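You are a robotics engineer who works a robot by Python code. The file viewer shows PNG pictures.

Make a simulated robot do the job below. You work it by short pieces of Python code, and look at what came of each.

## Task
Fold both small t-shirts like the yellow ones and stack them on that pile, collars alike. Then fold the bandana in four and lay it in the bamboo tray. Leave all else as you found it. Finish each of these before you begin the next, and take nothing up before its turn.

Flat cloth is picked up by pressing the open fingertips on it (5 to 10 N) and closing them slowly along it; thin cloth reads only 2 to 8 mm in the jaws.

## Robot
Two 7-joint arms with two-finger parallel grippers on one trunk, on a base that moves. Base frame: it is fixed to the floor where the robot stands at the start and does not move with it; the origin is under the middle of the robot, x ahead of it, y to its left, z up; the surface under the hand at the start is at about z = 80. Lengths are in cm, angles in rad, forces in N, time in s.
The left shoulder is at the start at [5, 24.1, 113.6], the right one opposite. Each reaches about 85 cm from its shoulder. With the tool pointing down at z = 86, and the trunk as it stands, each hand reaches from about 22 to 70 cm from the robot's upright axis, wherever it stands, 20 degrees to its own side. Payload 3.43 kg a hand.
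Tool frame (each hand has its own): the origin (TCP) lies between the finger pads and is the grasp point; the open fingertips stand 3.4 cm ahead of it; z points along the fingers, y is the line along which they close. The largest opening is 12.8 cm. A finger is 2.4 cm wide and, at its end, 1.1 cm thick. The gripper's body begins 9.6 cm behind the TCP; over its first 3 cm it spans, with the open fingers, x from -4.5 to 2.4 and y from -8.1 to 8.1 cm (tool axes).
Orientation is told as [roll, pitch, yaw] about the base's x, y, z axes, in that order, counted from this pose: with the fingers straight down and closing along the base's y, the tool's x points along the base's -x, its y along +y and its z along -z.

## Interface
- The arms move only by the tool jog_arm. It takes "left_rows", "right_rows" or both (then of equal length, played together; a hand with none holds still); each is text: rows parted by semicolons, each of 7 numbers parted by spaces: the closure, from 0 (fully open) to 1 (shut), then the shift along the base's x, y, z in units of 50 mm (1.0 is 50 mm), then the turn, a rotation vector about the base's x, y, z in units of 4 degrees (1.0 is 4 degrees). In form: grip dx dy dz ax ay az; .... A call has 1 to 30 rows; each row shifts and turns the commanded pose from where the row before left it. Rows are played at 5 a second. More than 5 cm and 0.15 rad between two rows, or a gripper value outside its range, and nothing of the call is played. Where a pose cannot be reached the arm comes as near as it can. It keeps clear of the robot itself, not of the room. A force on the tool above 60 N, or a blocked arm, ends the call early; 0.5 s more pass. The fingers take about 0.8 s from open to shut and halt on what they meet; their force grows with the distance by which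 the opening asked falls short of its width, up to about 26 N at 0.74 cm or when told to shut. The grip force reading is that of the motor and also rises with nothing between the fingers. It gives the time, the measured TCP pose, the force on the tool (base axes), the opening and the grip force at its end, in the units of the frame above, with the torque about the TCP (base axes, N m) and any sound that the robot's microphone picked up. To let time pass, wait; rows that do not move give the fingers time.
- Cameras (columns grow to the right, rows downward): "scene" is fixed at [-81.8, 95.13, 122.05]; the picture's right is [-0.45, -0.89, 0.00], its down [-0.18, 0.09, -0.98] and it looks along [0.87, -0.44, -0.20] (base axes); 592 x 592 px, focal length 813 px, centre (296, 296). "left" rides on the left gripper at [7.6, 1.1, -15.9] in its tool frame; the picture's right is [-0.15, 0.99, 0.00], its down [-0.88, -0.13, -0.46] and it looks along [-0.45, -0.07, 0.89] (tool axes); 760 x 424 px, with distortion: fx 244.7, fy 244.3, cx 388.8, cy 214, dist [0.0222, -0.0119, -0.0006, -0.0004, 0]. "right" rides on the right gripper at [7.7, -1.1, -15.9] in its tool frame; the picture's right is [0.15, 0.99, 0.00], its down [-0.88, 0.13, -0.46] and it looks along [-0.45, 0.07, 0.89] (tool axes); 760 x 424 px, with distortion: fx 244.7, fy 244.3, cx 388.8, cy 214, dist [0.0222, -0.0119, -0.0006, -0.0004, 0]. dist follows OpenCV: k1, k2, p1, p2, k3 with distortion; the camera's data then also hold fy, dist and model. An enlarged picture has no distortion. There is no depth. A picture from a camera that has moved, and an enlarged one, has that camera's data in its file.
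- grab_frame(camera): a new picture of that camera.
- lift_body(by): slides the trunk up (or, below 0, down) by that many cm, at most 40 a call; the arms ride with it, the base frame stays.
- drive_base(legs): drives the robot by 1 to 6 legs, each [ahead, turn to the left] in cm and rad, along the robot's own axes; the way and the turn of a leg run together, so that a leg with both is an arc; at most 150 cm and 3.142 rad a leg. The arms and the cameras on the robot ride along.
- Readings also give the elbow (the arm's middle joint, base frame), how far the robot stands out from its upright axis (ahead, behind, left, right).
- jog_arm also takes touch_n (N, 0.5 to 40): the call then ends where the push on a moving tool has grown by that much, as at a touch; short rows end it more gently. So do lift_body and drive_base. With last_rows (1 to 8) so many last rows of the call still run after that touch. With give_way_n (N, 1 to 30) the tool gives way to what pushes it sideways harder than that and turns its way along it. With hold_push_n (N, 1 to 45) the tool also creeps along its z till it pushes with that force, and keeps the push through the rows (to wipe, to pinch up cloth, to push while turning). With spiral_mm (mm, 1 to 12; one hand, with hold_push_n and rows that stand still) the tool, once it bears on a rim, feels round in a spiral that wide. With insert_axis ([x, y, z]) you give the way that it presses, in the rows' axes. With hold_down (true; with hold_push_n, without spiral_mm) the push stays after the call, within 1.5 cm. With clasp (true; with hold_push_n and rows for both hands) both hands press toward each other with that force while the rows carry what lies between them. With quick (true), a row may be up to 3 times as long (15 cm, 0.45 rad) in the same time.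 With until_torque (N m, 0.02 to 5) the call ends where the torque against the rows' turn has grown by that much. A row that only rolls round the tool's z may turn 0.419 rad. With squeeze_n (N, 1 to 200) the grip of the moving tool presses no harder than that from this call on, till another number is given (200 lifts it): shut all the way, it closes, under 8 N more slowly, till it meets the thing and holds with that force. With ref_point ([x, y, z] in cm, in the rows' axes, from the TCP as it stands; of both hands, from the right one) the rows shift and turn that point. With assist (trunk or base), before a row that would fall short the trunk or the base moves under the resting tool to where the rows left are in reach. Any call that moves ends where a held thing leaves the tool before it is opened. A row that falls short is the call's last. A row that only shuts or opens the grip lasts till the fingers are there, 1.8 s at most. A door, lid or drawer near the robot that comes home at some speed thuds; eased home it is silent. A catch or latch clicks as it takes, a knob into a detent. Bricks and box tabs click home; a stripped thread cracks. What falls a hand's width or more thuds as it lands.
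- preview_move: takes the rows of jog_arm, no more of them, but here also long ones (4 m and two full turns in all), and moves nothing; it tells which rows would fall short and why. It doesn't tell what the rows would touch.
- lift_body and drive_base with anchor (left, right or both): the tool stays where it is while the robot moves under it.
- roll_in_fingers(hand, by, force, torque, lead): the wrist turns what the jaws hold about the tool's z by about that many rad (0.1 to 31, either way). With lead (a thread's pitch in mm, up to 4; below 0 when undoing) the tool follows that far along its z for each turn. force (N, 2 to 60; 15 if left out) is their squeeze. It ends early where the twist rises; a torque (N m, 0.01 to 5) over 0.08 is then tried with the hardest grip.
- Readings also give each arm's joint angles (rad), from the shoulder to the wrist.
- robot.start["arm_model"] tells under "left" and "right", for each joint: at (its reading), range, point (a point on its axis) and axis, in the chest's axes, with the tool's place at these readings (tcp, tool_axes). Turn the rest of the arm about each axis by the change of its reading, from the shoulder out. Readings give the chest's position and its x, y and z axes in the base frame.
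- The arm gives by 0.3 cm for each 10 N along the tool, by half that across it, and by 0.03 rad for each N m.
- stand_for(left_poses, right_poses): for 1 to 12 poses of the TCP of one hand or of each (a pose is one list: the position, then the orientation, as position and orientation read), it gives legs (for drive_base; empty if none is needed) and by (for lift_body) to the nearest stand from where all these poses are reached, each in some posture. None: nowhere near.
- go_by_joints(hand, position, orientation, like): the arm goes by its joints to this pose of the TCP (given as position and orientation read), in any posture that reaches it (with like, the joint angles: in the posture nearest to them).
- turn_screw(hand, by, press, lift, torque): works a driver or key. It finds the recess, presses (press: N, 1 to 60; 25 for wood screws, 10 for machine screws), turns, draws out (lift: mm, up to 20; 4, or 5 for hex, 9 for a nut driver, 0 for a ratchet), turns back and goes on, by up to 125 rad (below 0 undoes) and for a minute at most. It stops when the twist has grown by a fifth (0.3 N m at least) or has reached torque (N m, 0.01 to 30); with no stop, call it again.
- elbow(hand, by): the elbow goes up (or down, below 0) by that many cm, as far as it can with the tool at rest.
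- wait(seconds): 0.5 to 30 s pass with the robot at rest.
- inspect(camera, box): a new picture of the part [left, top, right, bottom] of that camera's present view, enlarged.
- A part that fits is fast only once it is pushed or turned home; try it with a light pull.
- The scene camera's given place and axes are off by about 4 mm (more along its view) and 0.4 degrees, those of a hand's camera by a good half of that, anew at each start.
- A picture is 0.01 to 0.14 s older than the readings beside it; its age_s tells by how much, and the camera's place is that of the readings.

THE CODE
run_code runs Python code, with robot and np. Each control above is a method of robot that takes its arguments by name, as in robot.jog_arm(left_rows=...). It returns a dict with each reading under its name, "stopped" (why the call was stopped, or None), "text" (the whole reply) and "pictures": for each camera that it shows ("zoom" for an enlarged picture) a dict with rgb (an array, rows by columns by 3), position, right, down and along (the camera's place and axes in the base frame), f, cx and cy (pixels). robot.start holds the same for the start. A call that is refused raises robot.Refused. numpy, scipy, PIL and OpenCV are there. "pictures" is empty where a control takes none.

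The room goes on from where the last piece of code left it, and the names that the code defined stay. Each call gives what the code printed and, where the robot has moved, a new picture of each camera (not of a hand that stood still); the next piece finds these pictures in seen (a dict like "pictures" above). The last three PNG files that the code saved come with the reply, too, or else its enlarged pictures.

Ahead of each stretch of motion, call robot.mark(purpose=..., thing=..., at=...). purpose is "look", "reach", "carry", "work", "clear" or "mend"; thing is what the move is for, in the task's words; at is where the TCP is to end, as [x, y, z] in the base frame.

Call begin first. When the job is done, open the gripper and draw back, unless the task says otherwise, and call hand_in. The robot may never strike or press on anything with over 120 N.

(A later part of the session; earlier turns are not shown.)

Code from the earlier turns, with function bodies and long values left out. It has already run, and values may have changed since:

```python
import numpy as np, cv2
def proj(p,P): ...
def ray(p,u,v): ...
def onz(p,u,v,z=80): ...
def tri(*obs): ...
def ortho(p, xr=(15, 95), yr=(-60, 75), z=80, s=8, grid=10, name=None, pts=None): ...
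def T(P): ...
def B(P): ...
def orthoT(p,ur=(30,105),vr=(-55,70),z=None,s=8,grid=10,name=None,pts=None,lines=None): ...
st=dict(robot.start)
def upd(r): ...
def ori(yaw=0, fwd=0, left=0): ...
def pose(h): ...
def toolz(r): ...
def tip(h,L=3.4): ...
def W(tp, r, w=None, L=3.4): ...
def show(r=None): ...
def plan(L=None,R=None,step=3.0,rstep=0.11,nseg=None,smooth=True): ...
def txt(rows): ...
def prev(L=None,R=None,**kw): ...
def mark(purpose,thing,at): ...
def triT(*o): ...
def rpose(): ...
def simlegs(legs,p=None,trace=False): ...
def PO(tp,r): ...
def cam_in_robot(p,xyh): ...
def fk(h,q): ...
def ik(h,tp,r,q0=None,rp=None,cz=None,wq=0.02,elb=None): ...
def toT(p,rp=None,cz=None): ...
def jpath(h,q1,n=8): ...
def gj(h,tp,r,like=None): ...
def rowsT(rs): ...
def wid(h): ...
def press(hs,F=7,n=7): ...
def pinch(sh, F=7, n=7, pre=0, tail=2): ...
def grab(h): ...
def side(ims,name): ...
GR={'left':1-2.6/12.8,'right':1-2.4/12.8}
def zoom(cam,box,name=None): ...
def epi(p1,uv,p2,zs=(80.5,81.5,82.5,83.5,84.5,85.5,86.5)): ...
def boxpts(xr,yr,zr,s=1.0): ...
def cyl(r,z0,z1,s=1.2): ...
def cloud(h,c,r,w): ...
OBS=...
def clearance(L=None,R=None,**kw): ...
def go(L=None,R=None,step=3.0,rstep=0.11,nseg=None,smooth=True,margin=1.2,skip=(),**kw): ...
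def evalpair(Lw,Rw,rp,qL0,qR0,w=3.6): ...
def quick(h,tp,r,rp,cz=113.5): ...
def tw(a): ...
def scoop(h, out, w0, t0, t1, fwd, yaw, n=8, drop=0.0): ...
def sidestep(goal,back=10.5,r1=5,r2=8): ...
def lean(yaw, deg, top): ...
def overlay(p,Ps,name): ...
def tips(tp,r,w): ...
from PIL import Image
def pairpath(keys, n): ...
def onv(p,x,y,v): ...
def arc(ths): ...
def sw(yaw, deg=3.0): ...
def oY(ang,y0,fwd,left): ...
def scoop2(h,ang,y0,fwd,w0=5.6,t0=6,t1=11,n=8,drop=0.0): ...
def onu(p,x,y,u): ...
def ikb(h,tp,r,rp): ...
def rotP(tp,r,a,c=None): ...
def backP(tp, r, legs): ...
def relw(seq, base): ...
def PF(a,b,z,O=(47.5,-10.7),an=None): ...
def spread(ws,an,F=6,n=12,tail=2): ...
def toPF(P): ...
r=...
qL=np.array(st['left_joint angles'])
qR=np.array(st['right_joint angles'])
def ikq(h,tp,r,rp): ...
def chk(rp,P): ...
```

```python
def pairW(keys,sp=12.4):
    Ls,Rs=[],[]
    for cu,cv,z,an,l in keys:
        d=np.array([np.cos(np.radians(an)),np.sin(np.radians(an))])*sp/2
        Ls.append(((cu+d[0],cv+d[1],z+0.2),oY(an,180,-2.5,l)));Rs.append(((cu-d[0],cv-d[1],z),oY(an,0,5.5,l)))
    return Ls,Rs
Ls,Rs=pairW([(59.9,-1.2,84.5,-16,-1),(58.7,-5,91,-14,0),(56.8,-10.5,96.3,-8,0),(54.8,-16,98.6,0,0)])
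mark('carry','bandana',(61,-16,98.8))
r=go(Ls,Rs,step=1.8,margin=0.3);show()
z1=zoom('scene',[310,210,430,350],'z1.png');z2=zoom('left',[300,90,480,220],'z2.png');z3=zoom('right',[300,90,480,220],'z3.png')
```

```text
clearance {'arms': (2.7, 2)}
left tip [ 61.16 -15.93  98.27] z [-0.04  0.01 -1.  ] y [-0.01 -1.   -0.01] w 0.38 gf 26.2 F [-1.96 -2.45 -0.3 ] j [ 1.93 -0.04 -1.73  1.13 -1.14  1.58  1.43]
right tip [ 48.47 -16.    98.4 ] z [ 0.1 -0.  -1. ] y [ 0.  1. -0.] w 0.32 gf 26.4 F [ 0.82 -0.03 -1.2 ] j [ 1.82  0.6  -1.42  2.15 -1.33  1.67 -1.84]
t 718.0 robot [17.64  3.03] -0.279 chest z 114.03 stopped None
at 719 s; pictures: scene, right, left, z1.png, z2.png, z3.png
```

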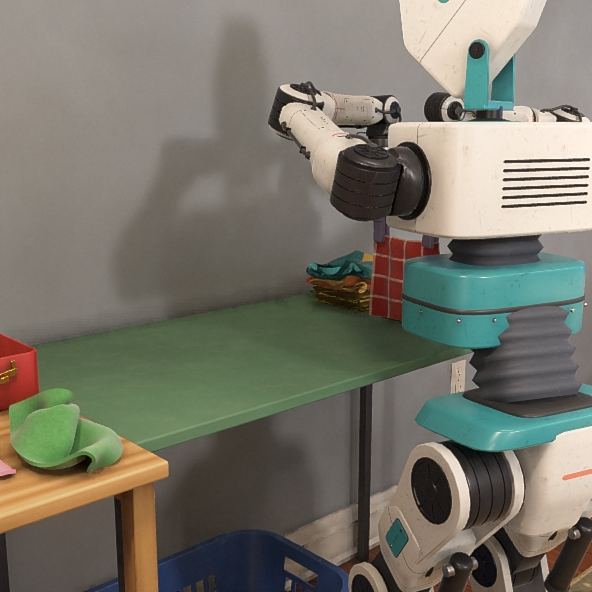

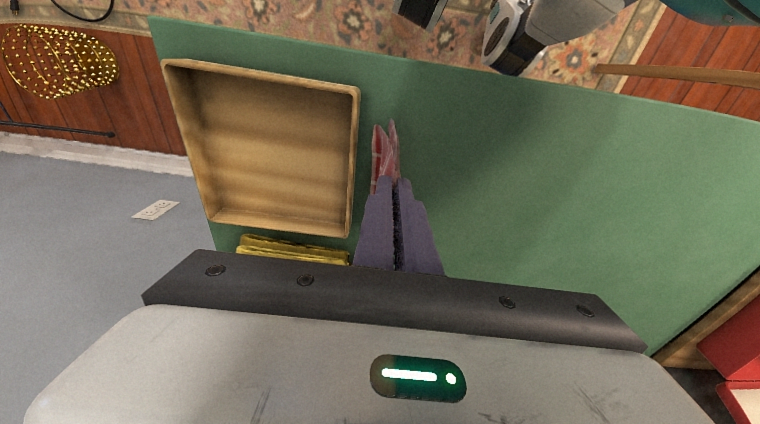

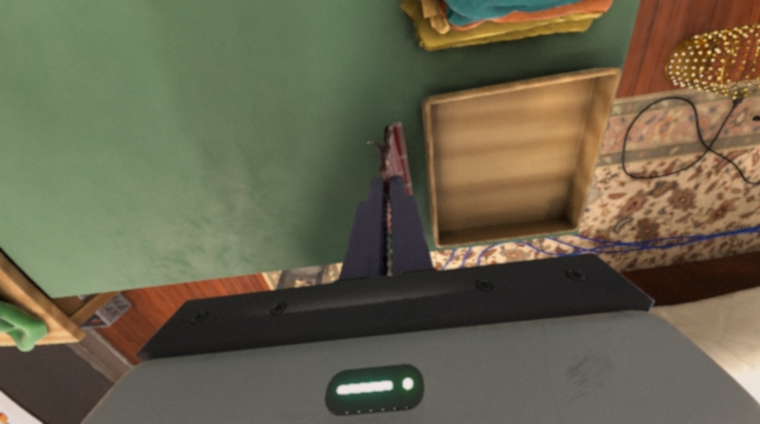

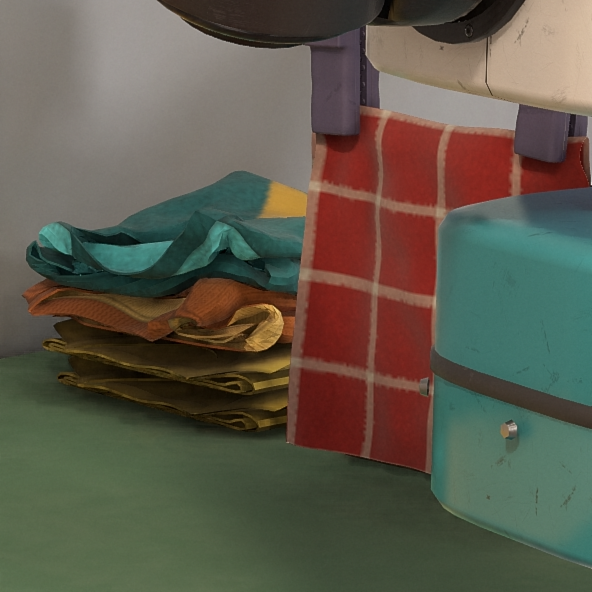

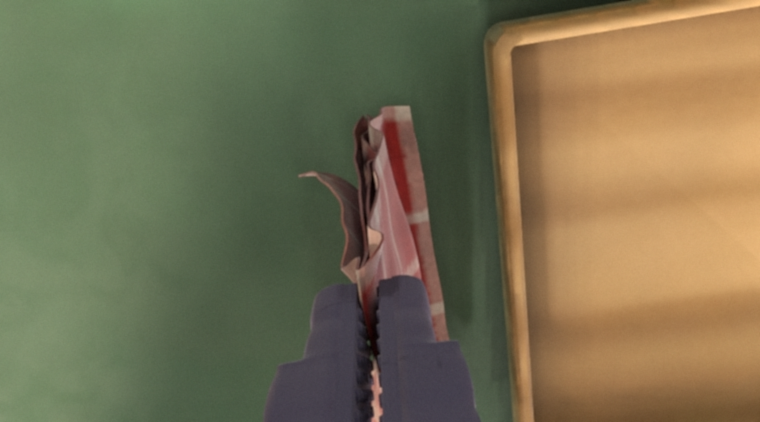

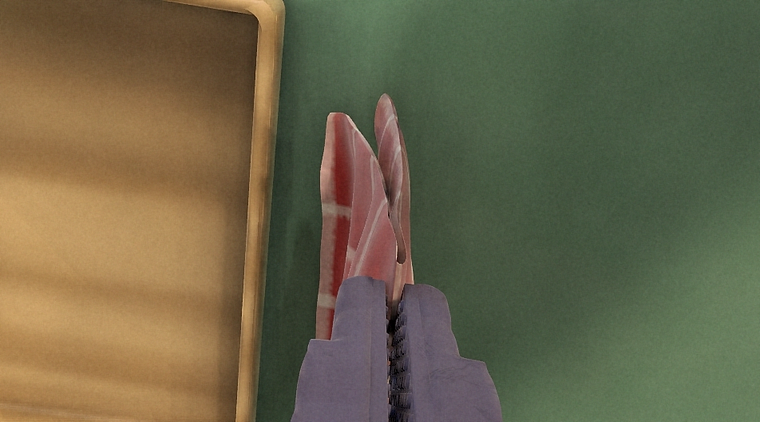

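```python
pl=seen['left'];pr=seen['right']
print('bottom far corner',triT((z1,287,443),(z2,300,175)))
for nm,a,b in (('far-left',(428,101),(347,235)),('far-right',(617,71),(211,219)),('near-left',(438,245),(358,89)),('near-right',(577,231),(165,61))):
    print(nm,triT((pl,*a),(pr,*b)))
print('lip',T(onz(z2,410,106,82.5)).round(1),T(onz(z3,328,114,82.5)).round(1),'near corner',T(onz(z3,386,95,82.5)).round(1))
mark('carry','bandana',(61.1,-16,98.3))
r=upd(robot.drive_base(legs=[[0,-0.6],[4.2,0]],anchor='both'));show()
print([l for l in r['text'].split('\n') if not l.startswith(('left_','right_'))])
```

```text
bottom far corner (array([ 61.79, -12.87,  82.99]), [0.16, 0.16])
far-left (array([ 66.01, -21.39,  82.92]), [0.31, 0.31])
far-right (array([ 65.87, -43.75,  83.39]), [0.21, 0.21])
near-left (array([ 42.94, -21.36,  82.72]), [0.42, 0.42])
near-right (array([ 43.28, -43.64,  83.69]), [0.33, 0.33])
lip [ 63.9 -17.8  82.5] [ 47.  -18.5  82.5] near corner [ 45.9 -16.2  82.5]
left tip [ 61.26 -15.95  98.19] z [-0.04  0.01 -1.  ] y [-0.01 -1.   -0.  ] w 0.38 gf 25.9 F [-2.93 -1.86 -0.1 ] j [ 2.12  0.87 -1.88  1.93 -1.17  1.55  1.88]
right tip [ 48.6  -16.03  98.38] z [ 0.09  0.   -1.  ] y [0. 1. 0.] w 0.32 gf 25.4 F [ 2.41  2.21 -1.5 ] j [ 1.82 -0.07 -1.43  1.66 -1.38  1.6  -2.26]
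t 727.0 robot [18.56  1.69] -0.875 chest z 114.11 stopped stopped in leg 2: the robot was blocked (the scanner: something stands in the base's way); the commanded pose is now the measured one
['clock: 727.0', 'trunk travel left (down, up): [-31.2, 8.9]', 'robot x, y, heading: [17.35, 6.8, -0.592]', 'stands out: [49.0, 28.0, 53.0, 30.0]', 'chest position: [17.65, 6.71, 114.11]', 'chest axes: [[0.829, -0.5593, 0.0], [0.5593, 0.829, 0.0], [0.0, 0.0, 1.0]]', 'stops so far: 2', "stopped in leg 2: the robot was blocked (the scanner: something stands in the base's way); the commanded pose is now the measured one"]
at 727 s; pictures: scene
```

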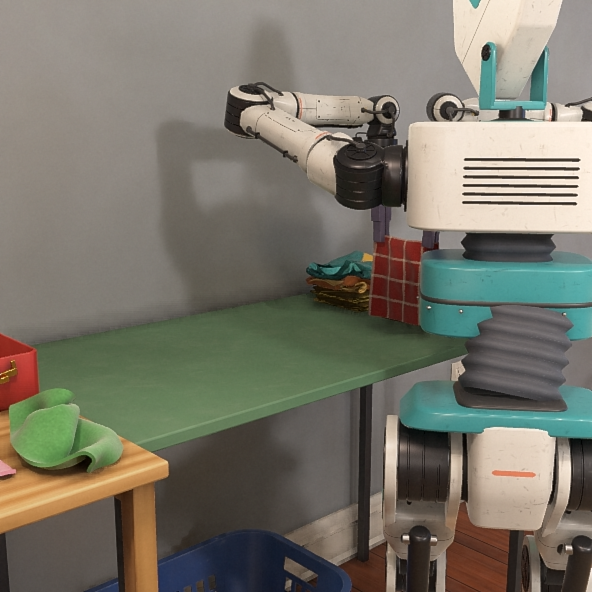

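```python
qL=np.array(st['left_joint angles']);qR=np.array(st['right_joint angles'])
print(chk(rpose(),[(-38,82,0),(-39.5,82,0),(-39.5,82,-5),(-40.5,81,-4),(-39.5,82,5)]))
OBS['tray']=((42.9,-22.1,80),(66.3,-21.4,83.5))
OBS['tray_r']=((42.9,-45.0,80),(66.3,-43.3,83.5));OBS['tray_f']=((65.4,-45.0,80),(66.3,-21.4,83.5));OBS['tray_n']=((42.9,-45.0,80),(43.7,-21.4,83.5))
Ls,Rs=pairW([(54.8,-20.5,97.3,0,0),(54.8,-25.5,94,0,0),(54.8,-30.5,89.8,0,0),(54.8,-35.5,85.3,0,0),(54.8,-39.5,82.2,0,0)],sp=12.6)
print(prev(Ls,Rs,step=1.6)['text'][:700],clearance(Ls,Rs,step=1.6))
print(OBS)
```

```text
0.0/0.15/0.96|0.0/0.31/-2.81   0.0/0.08/0.83|0.0/0.32/-2.86   0.0/0.18/1.02|0.0/0.30/-2.77   0.0/0.12/0.90|0.0/0.31/-2.82   0.0/-0.05/0.58|0.0/0.34/-2.95
preview 21 rows: every row is in reach
every row is in reach {'l-tray_r': (2.7, 20), 'l-tray_f': (3.1, 20), 'r-tray_r': (2.7, 20), 'r-tray_n': (3.5, 20)}
{'wall': ([96.8, -200, 0], [200, 200, 300]), 'case': ([58, 63.3, 80], [91, 110, 91.5]), 'lid': ([86.5, 63.3, 80], [100, 110, 125]), 'wood': ([22, 61, 75], [100, 150, 82.3]), 'green': ([26, 63, 80], [50, 80, 89.5]), 'tray': ((42.9, -22.1, 80), (66.3, -21.4, 83.5)), 'tray_r': ((42.9, -45.0, 80), (66.3, -43.3, 83.5)), 'tray_f': ((65.4, -45.0, 80), (66.3, -21.4, 83.5)), 'tray_n': ((42.9, -45.0, 80), (43.7, -21.4, 83.5))}
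at 727 s; pictures: scene
```

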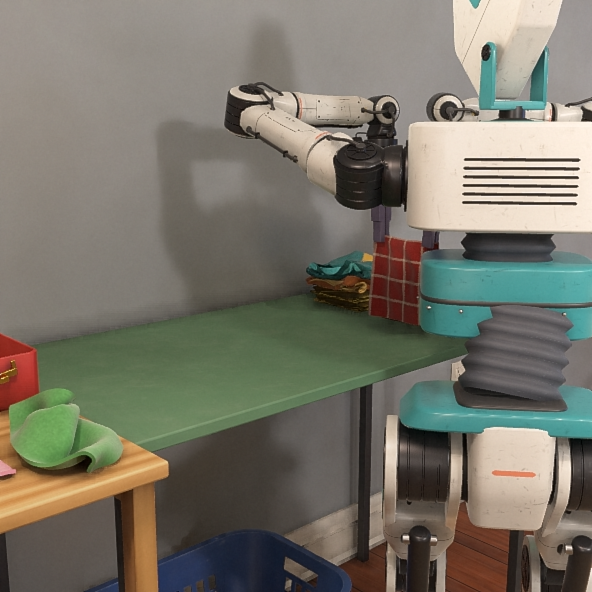

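```python
OBS['pile']=((70.5,-42,80),(91,-19.5,92))
Ls,Rs=pairW([(54.8,-20,96.5,0,0),(54.8,-25,93.4,0,0),(54.8,-30.3,89.2,0,0),(54.8,-35.3,85.1,0,0),(54.8,-39.3,82.1,0,2)],sp=12.6)
mark('carry','bandana',(61.1,-39.3,82.3))
r=go(Ls,Rs,step=1.6,margin=0.8);show()
pl=grab('left');pr=grab('right')
a=orthoT(pl,(39,71),(-49,-17),z=81.1,s=20,grid=5);b=orthoT(pr,(39,71),(-49,-17),z=81.1,s=20,grid=5)
I=Image.new('RGB',(a.width*2,a.height));I.paste(a,(0,0));I.paste(b,(a.width,0));I.save('o.png')
z2=zoom('left',[150,90,470,280],'z2.png');z3=zoom('right',[320,90,660,280],'z3.png')
```

```text
clearance {'l-tray_r': (2.9, 20), 'l-tray_f': (3.1, 20), 'r-tray_r': (2.8, 20), 'r-tray_n': (3.4, 20)}
left tip [ 61.14 -39.28  82.26] z [-0.04  0.03 -1.  ] y [ 0.   -1.   -0.03] w 0.38 gf 26.0 F [-3.14 -0.76 -0.8 ] j [ 1.61  0.06 -1.91  0.8  -1.26  1.4   1.57]
right tip [ 48.5  -39.29  82.06] z [ 0.09  0.04 -0.99] y [0.   1.   0.04] w 0.32 gf 25.9 F [ 1.24  3.18 -0.8 ] j [ 1.5   0.32 -1.64  1.45 -1.61  1.37 -2.89]
t 731.7 robot [18.56  1.69] -0.875 chest z 114.11 stopped None
at 732 s; pictures: scene, right, left, o.png, z2.png, z3.png
```

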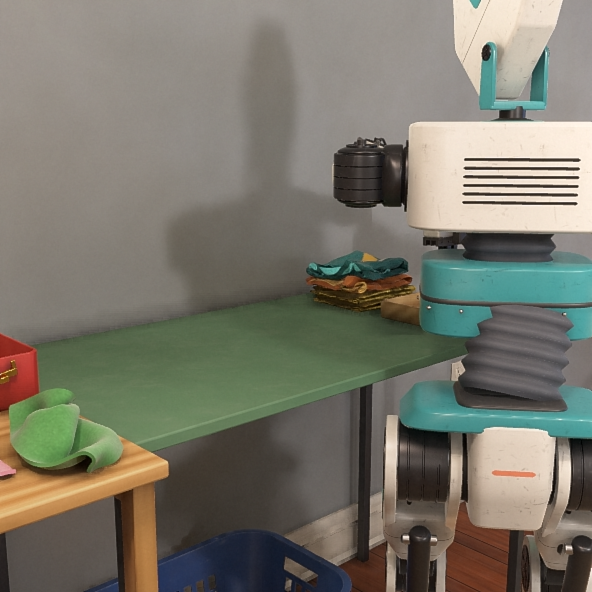

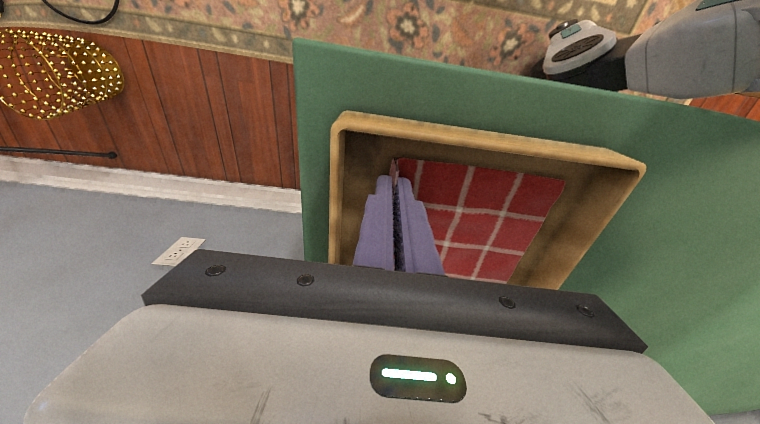

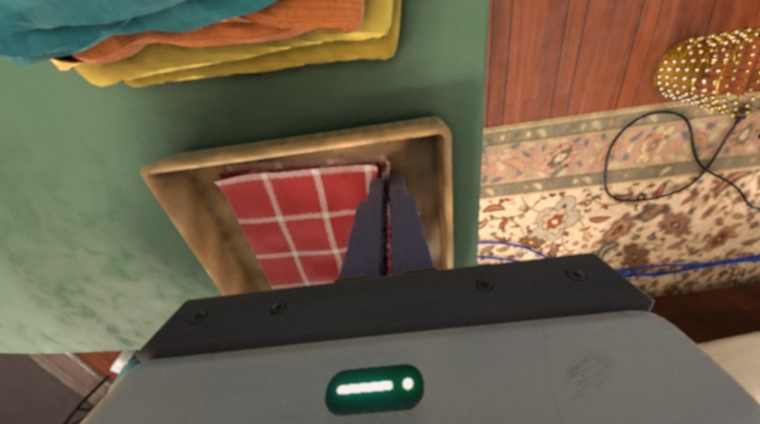

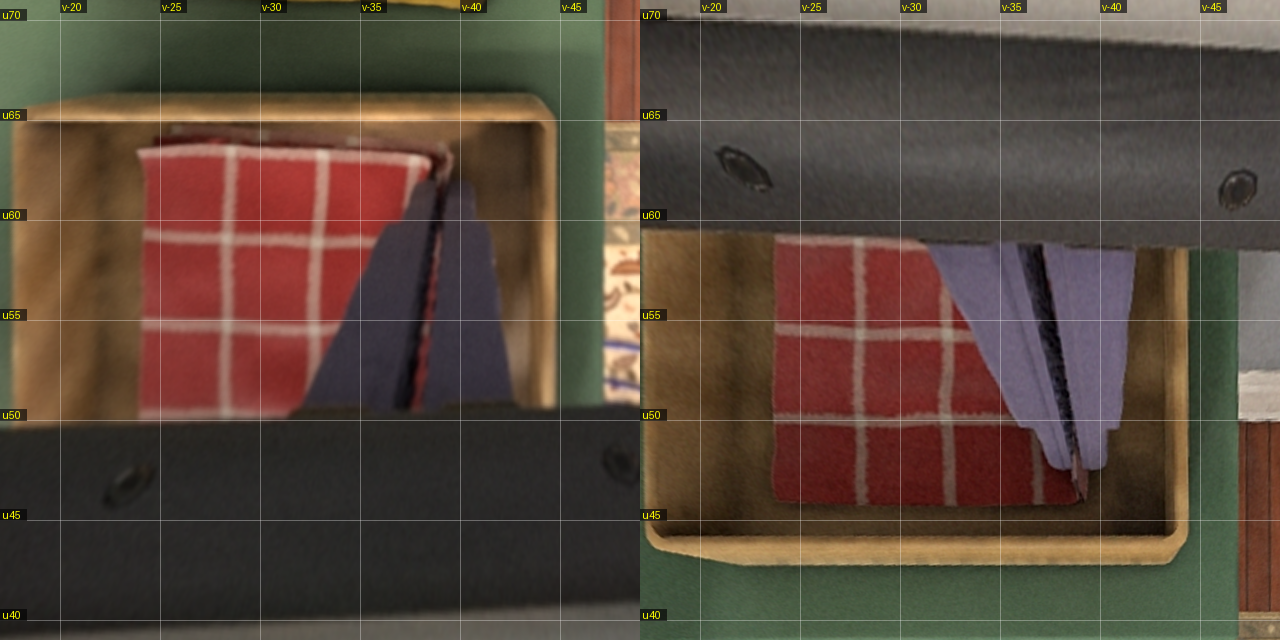

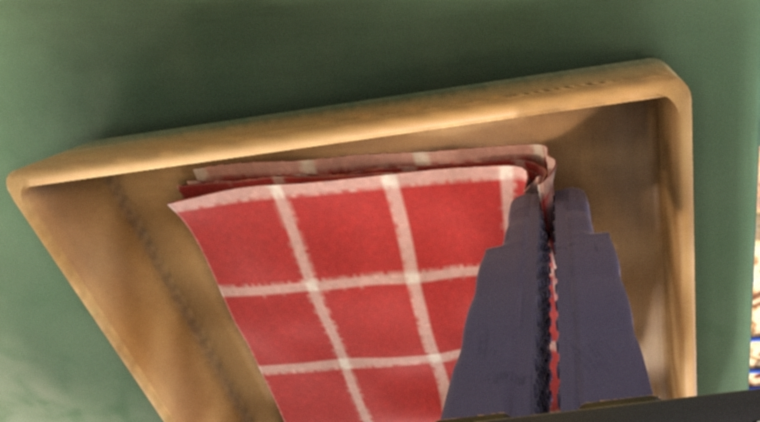

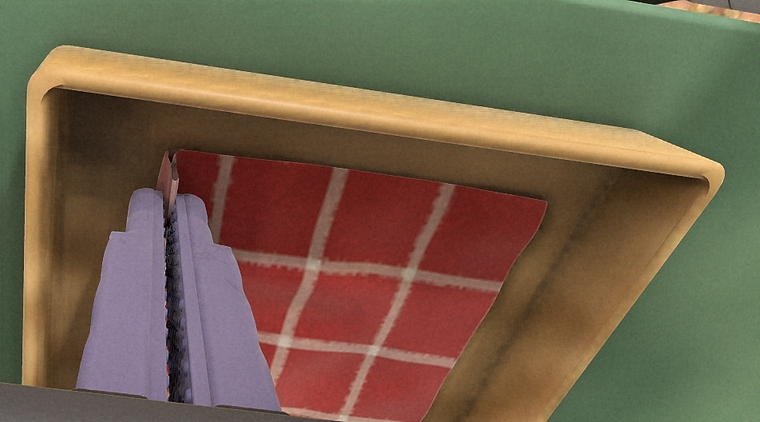

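```python
Ls,Rs=pairW([(54.8,-39.6,82.0,0,1),(54.8,-40.3,81.9,0,0)],sp=12.6)
Ls=[(*Ls[0],1.3),(*Ls[1],1.7)];Rs=[(*Rs[0],1.3),(*Rs[1],1.7)]
mark('clear','bandana',(61.1,-40.3,82.1))
r=go(Ls,Rs,step=0.3,margin=0.5,smooth=False);upd(robot.wait(seconds=0.5));show()
z2=zoom('left',[290,120,470,230],'z2.png');z3=zoom('right',[320,120,500,230],'z3.png')
```

```text
clearance {'l-tray_r': (1.0, 4), 'l-tray_f': (3.0, 0), 'r-tray_r': (1.0, 4), 'r-tray_n': (3.4, 0)}
left tip [ 61.08 -40.32  82.14] z [-0.04  0.01 -1.  ] y [-0.   -1.   -0.01] w 1.55 gf 0.1 F [-2.75 -0.87 -0.7 ] j [ 1.6   0.05 -1.9   0.76 -1.26  1.38  1.55]
right tip [ 48.53 -40.31  81.95] z [ 0.1 -0.  -1. ] y [-0.  1. -0.] w 1.57 gf 0.0 F [ 1.    2.73 -0.7 ] j [ 1.51  0.33 -1.65  1.45 -1.64  1.37 -2.88]
t 733.8 robot [18.56  1.69] -0.875 chest z 114.11 stopped None
at 734 s; pictures: scene, right, left, z2.png, z3.png
```

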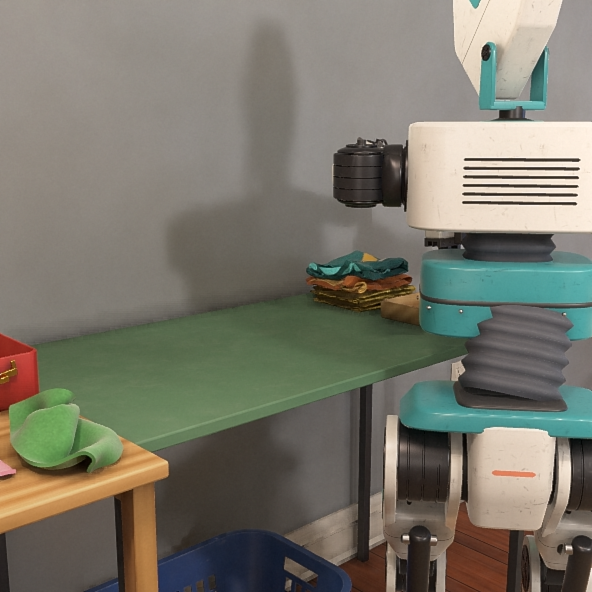

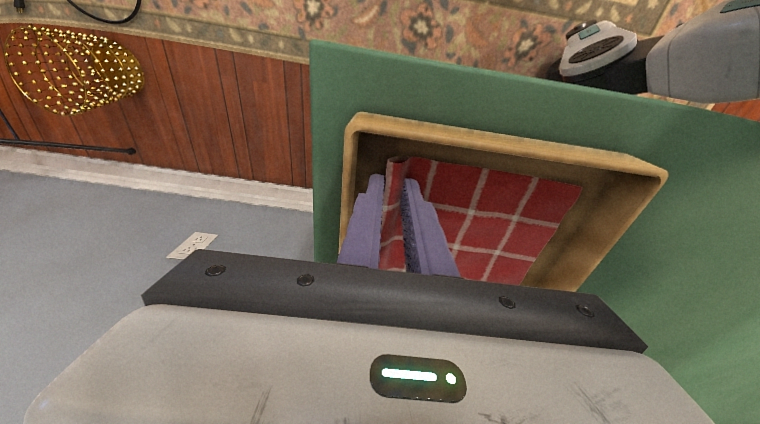

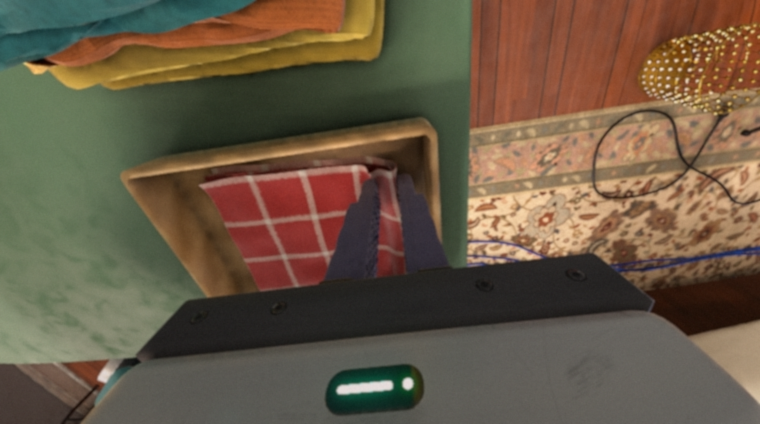

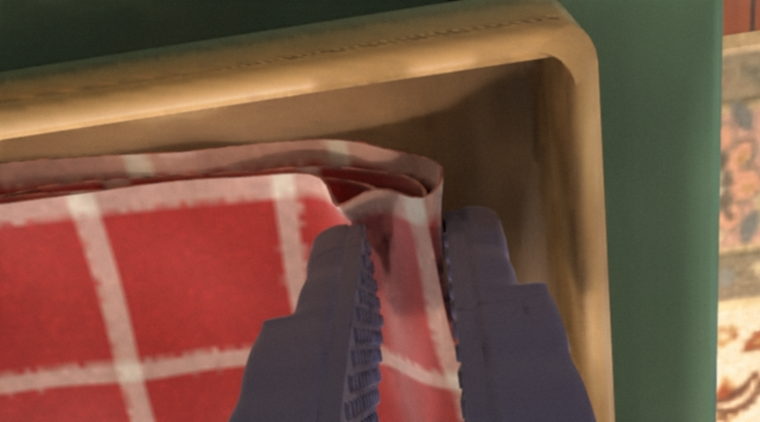

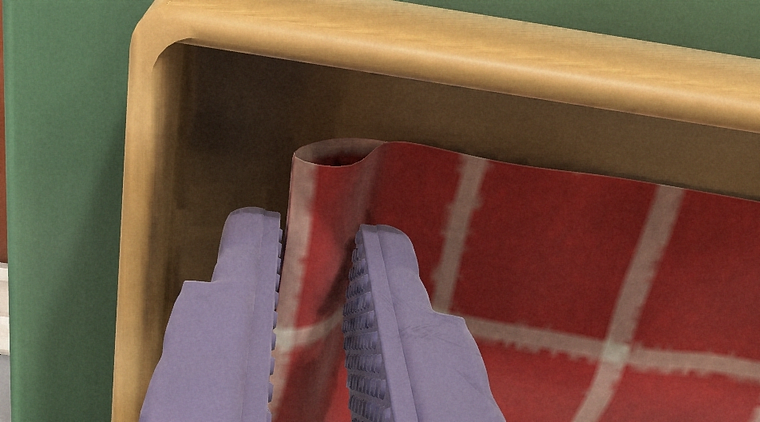

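```python
Ls,Rs=pairW([(54.8,-40.4,84.5,0,0),(54.8,-39.2,88.5,0,-2),(54.6,-35.5,93.5,0,-4)],sp=12.6)
Ls=[(*w,o) for w,o in zip(Ls,(1.6,2.6,5))];Rs=[(*w,o) for w,o in zip(Rs,(1.6,2.6,5))]
mark('clear','bandana',(60.9,-35.5,93.7))
r=go(Ls,Rs,step=1.4,margin=0.5);show()
pl=grab('left');pr=grab('right')
a=orthoT(pl,(39,71),(-49,-17),z=81.1,s=20,grid=5);b=orthoT(pr,(39,71),(-49,-17),z=81.1,s=20,grid=5)
I=Image.new('RGB',(a.width*2,a.height));I.paste(a,(0,0));I.paste(b,(a.width,0));I.save('o.png')
z2=zoom('left',[230,90,500,260],'z2.png');z3=zoom('right',[290,80,560,250],'z3.png')
```

```text
clearance {'l-tray_r': (1.0, 0), 'l-tray_f': (3.1, 0), 'r-tray_r': (1.0, 0), 'r-tray_n': (3.6, 0)}
left tip [ 60.94 -35.52  93.68] z [-0.05 -0.08 -1.  ] y [ 0.   -1.    0.08] w 4.96 gf 0.1 F [-2.97 -1.64 -1.9 ] j [ 1.87  0.34 -1.86  1.25 -1.21  1.4   1.74]
right tip [ 48.25 -35.46  93.49] z [ 0.1  -0.06 -0.99] y [-0.    1.   -0.06] w 4.96 gf 0.0 F [1.49 2.27 0.  ] j [ 1.71  0.27 -1.55  1.59 -1.53  1.57 -2.7 ]
t 736.2 robot [18.56  1.69] -0.875 chest z 114.08 stopped None
at 736 s; pictures: scene, right, left, o.png, z2.png, z3.png
```

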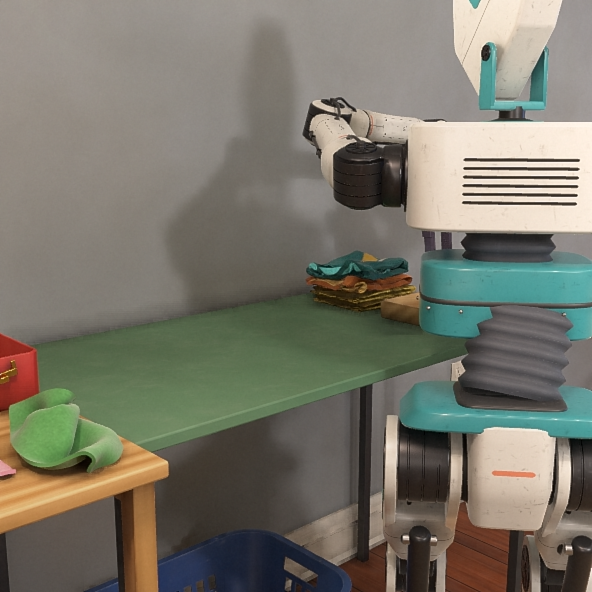

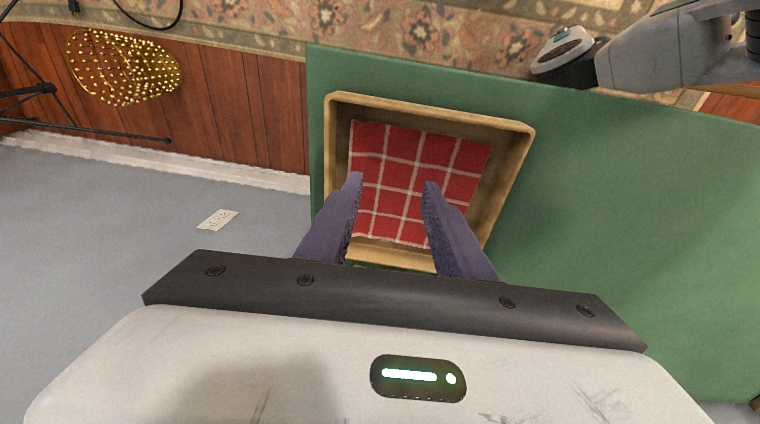

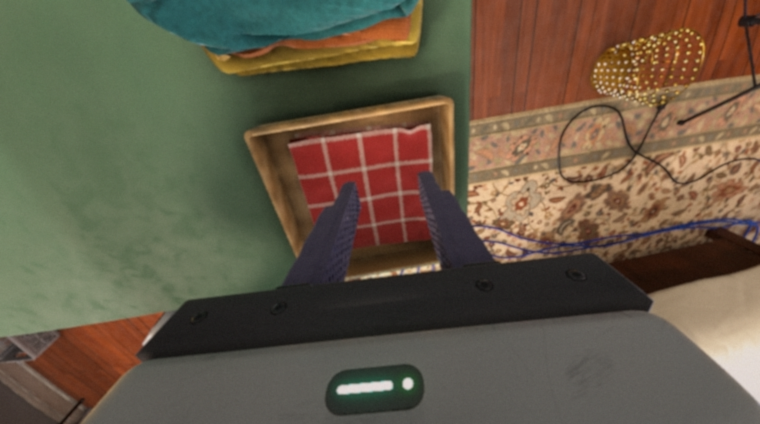

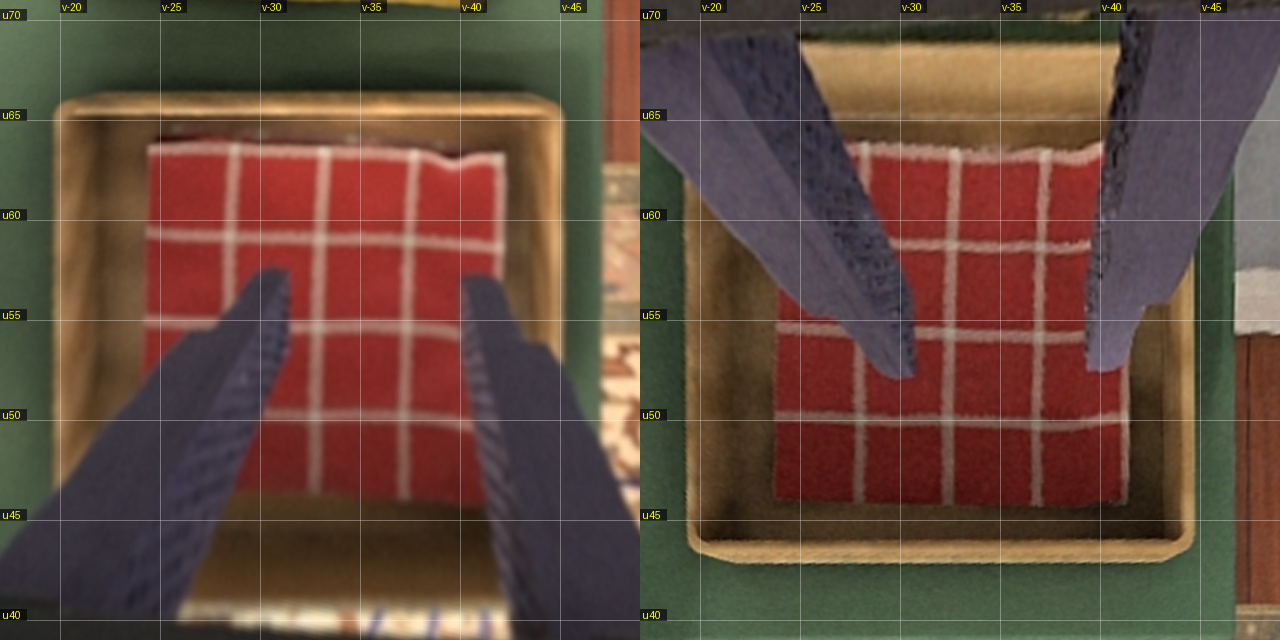

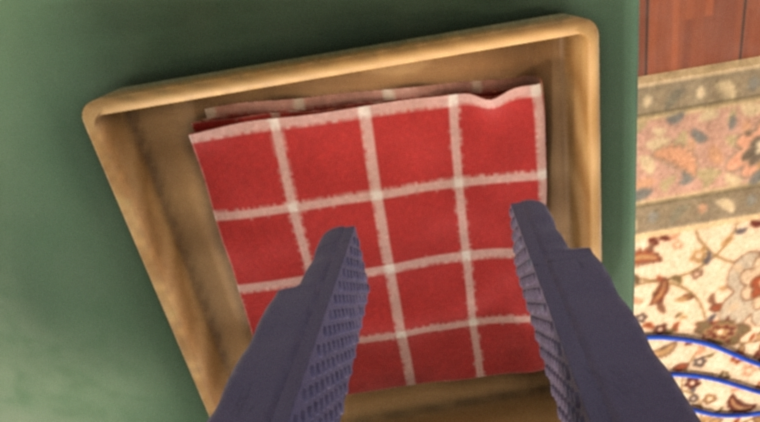

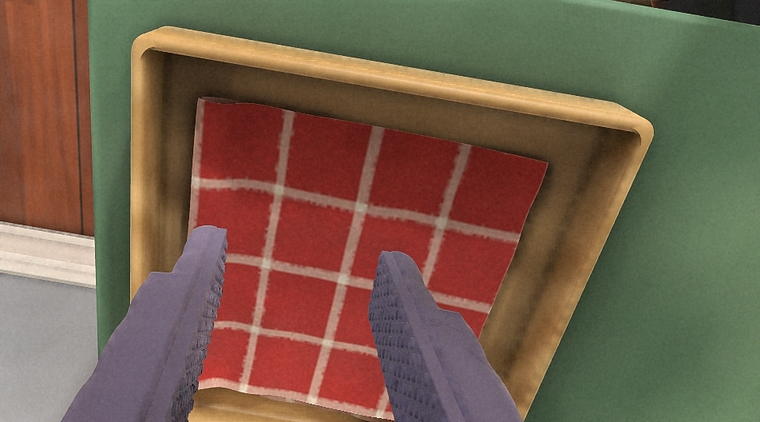

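```python
Ls=[((58,-24,100),ori(172,0,-3),9),((52,-10,104),ori(160,3,0),12.8)]
Rs=[((43,-34,100),ori(-10,7,-4),9),((35,-33,104),ori(-25,6,-4),12.8)]
mark('clear','bandana',(52,-10,104))
r=go(Ls,Rs,step=3.0);show()
z1=zoom('scene',[295,225,425,335],'z1.png')
pl=grab('left');pr=grab('right')
z2=zoom('left',[380,0,760,260],'z2.png')
```

```text
left tip [ 51.95 -10.06 104.09] z [ 0.06  0.01 -1.  ] y [-0.34 -0.94 -0.02] w 12.77 gf 0.2 F [-2.73 -2.23  0.1 ] j [ 2.29  0.84 -1.69  2.23 -0.98  1.66  1.9 ]
right tip [ 35.   -33.07 104.03] z [ 0.1  -0.08 -0.99] y [ 0.43  0.9  -0.03] w 12.81 gf 0.1 F [ 1.76  0.32 -0.2 ] j [ 1.94  0.58 -1.39  2.02 -1.24  1.73 -2.09]
t 739.0 robot [18.56  1.69] -0.875 chest z 114.05 stopped None
at 739 s; pictures: scene, right, left, z1.png, z2.png
```

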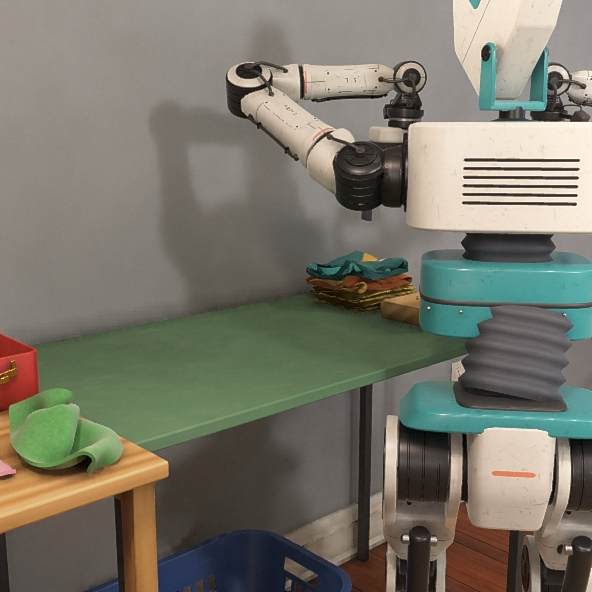

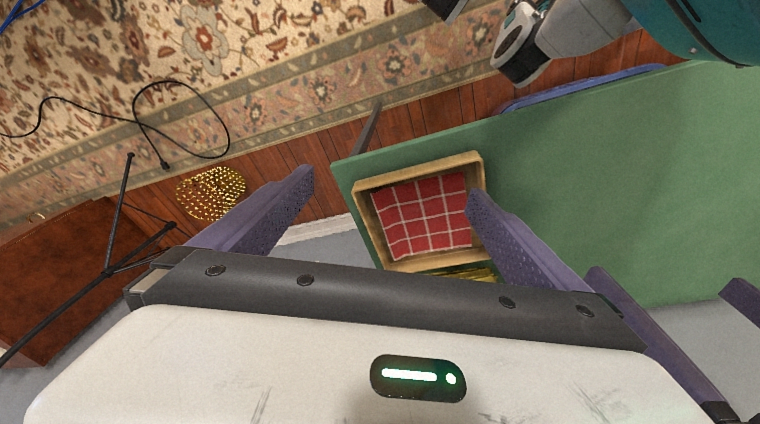

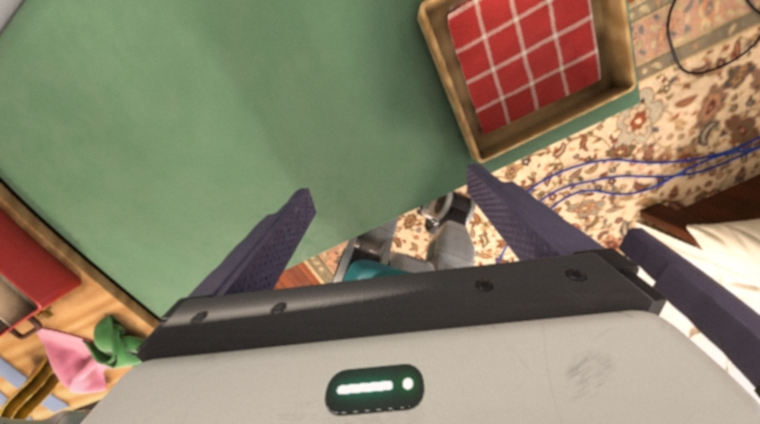

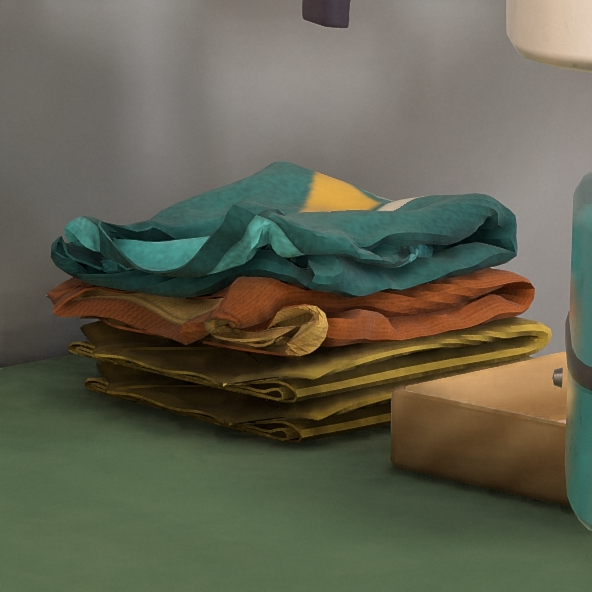

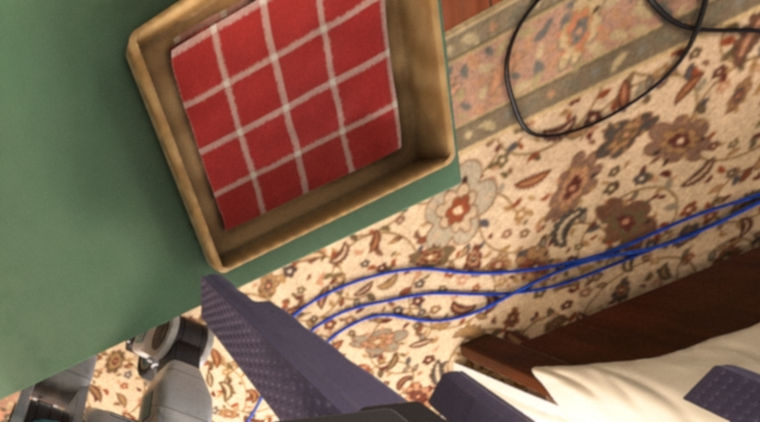

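Request:
hand_in()

```text
Handed in.
```

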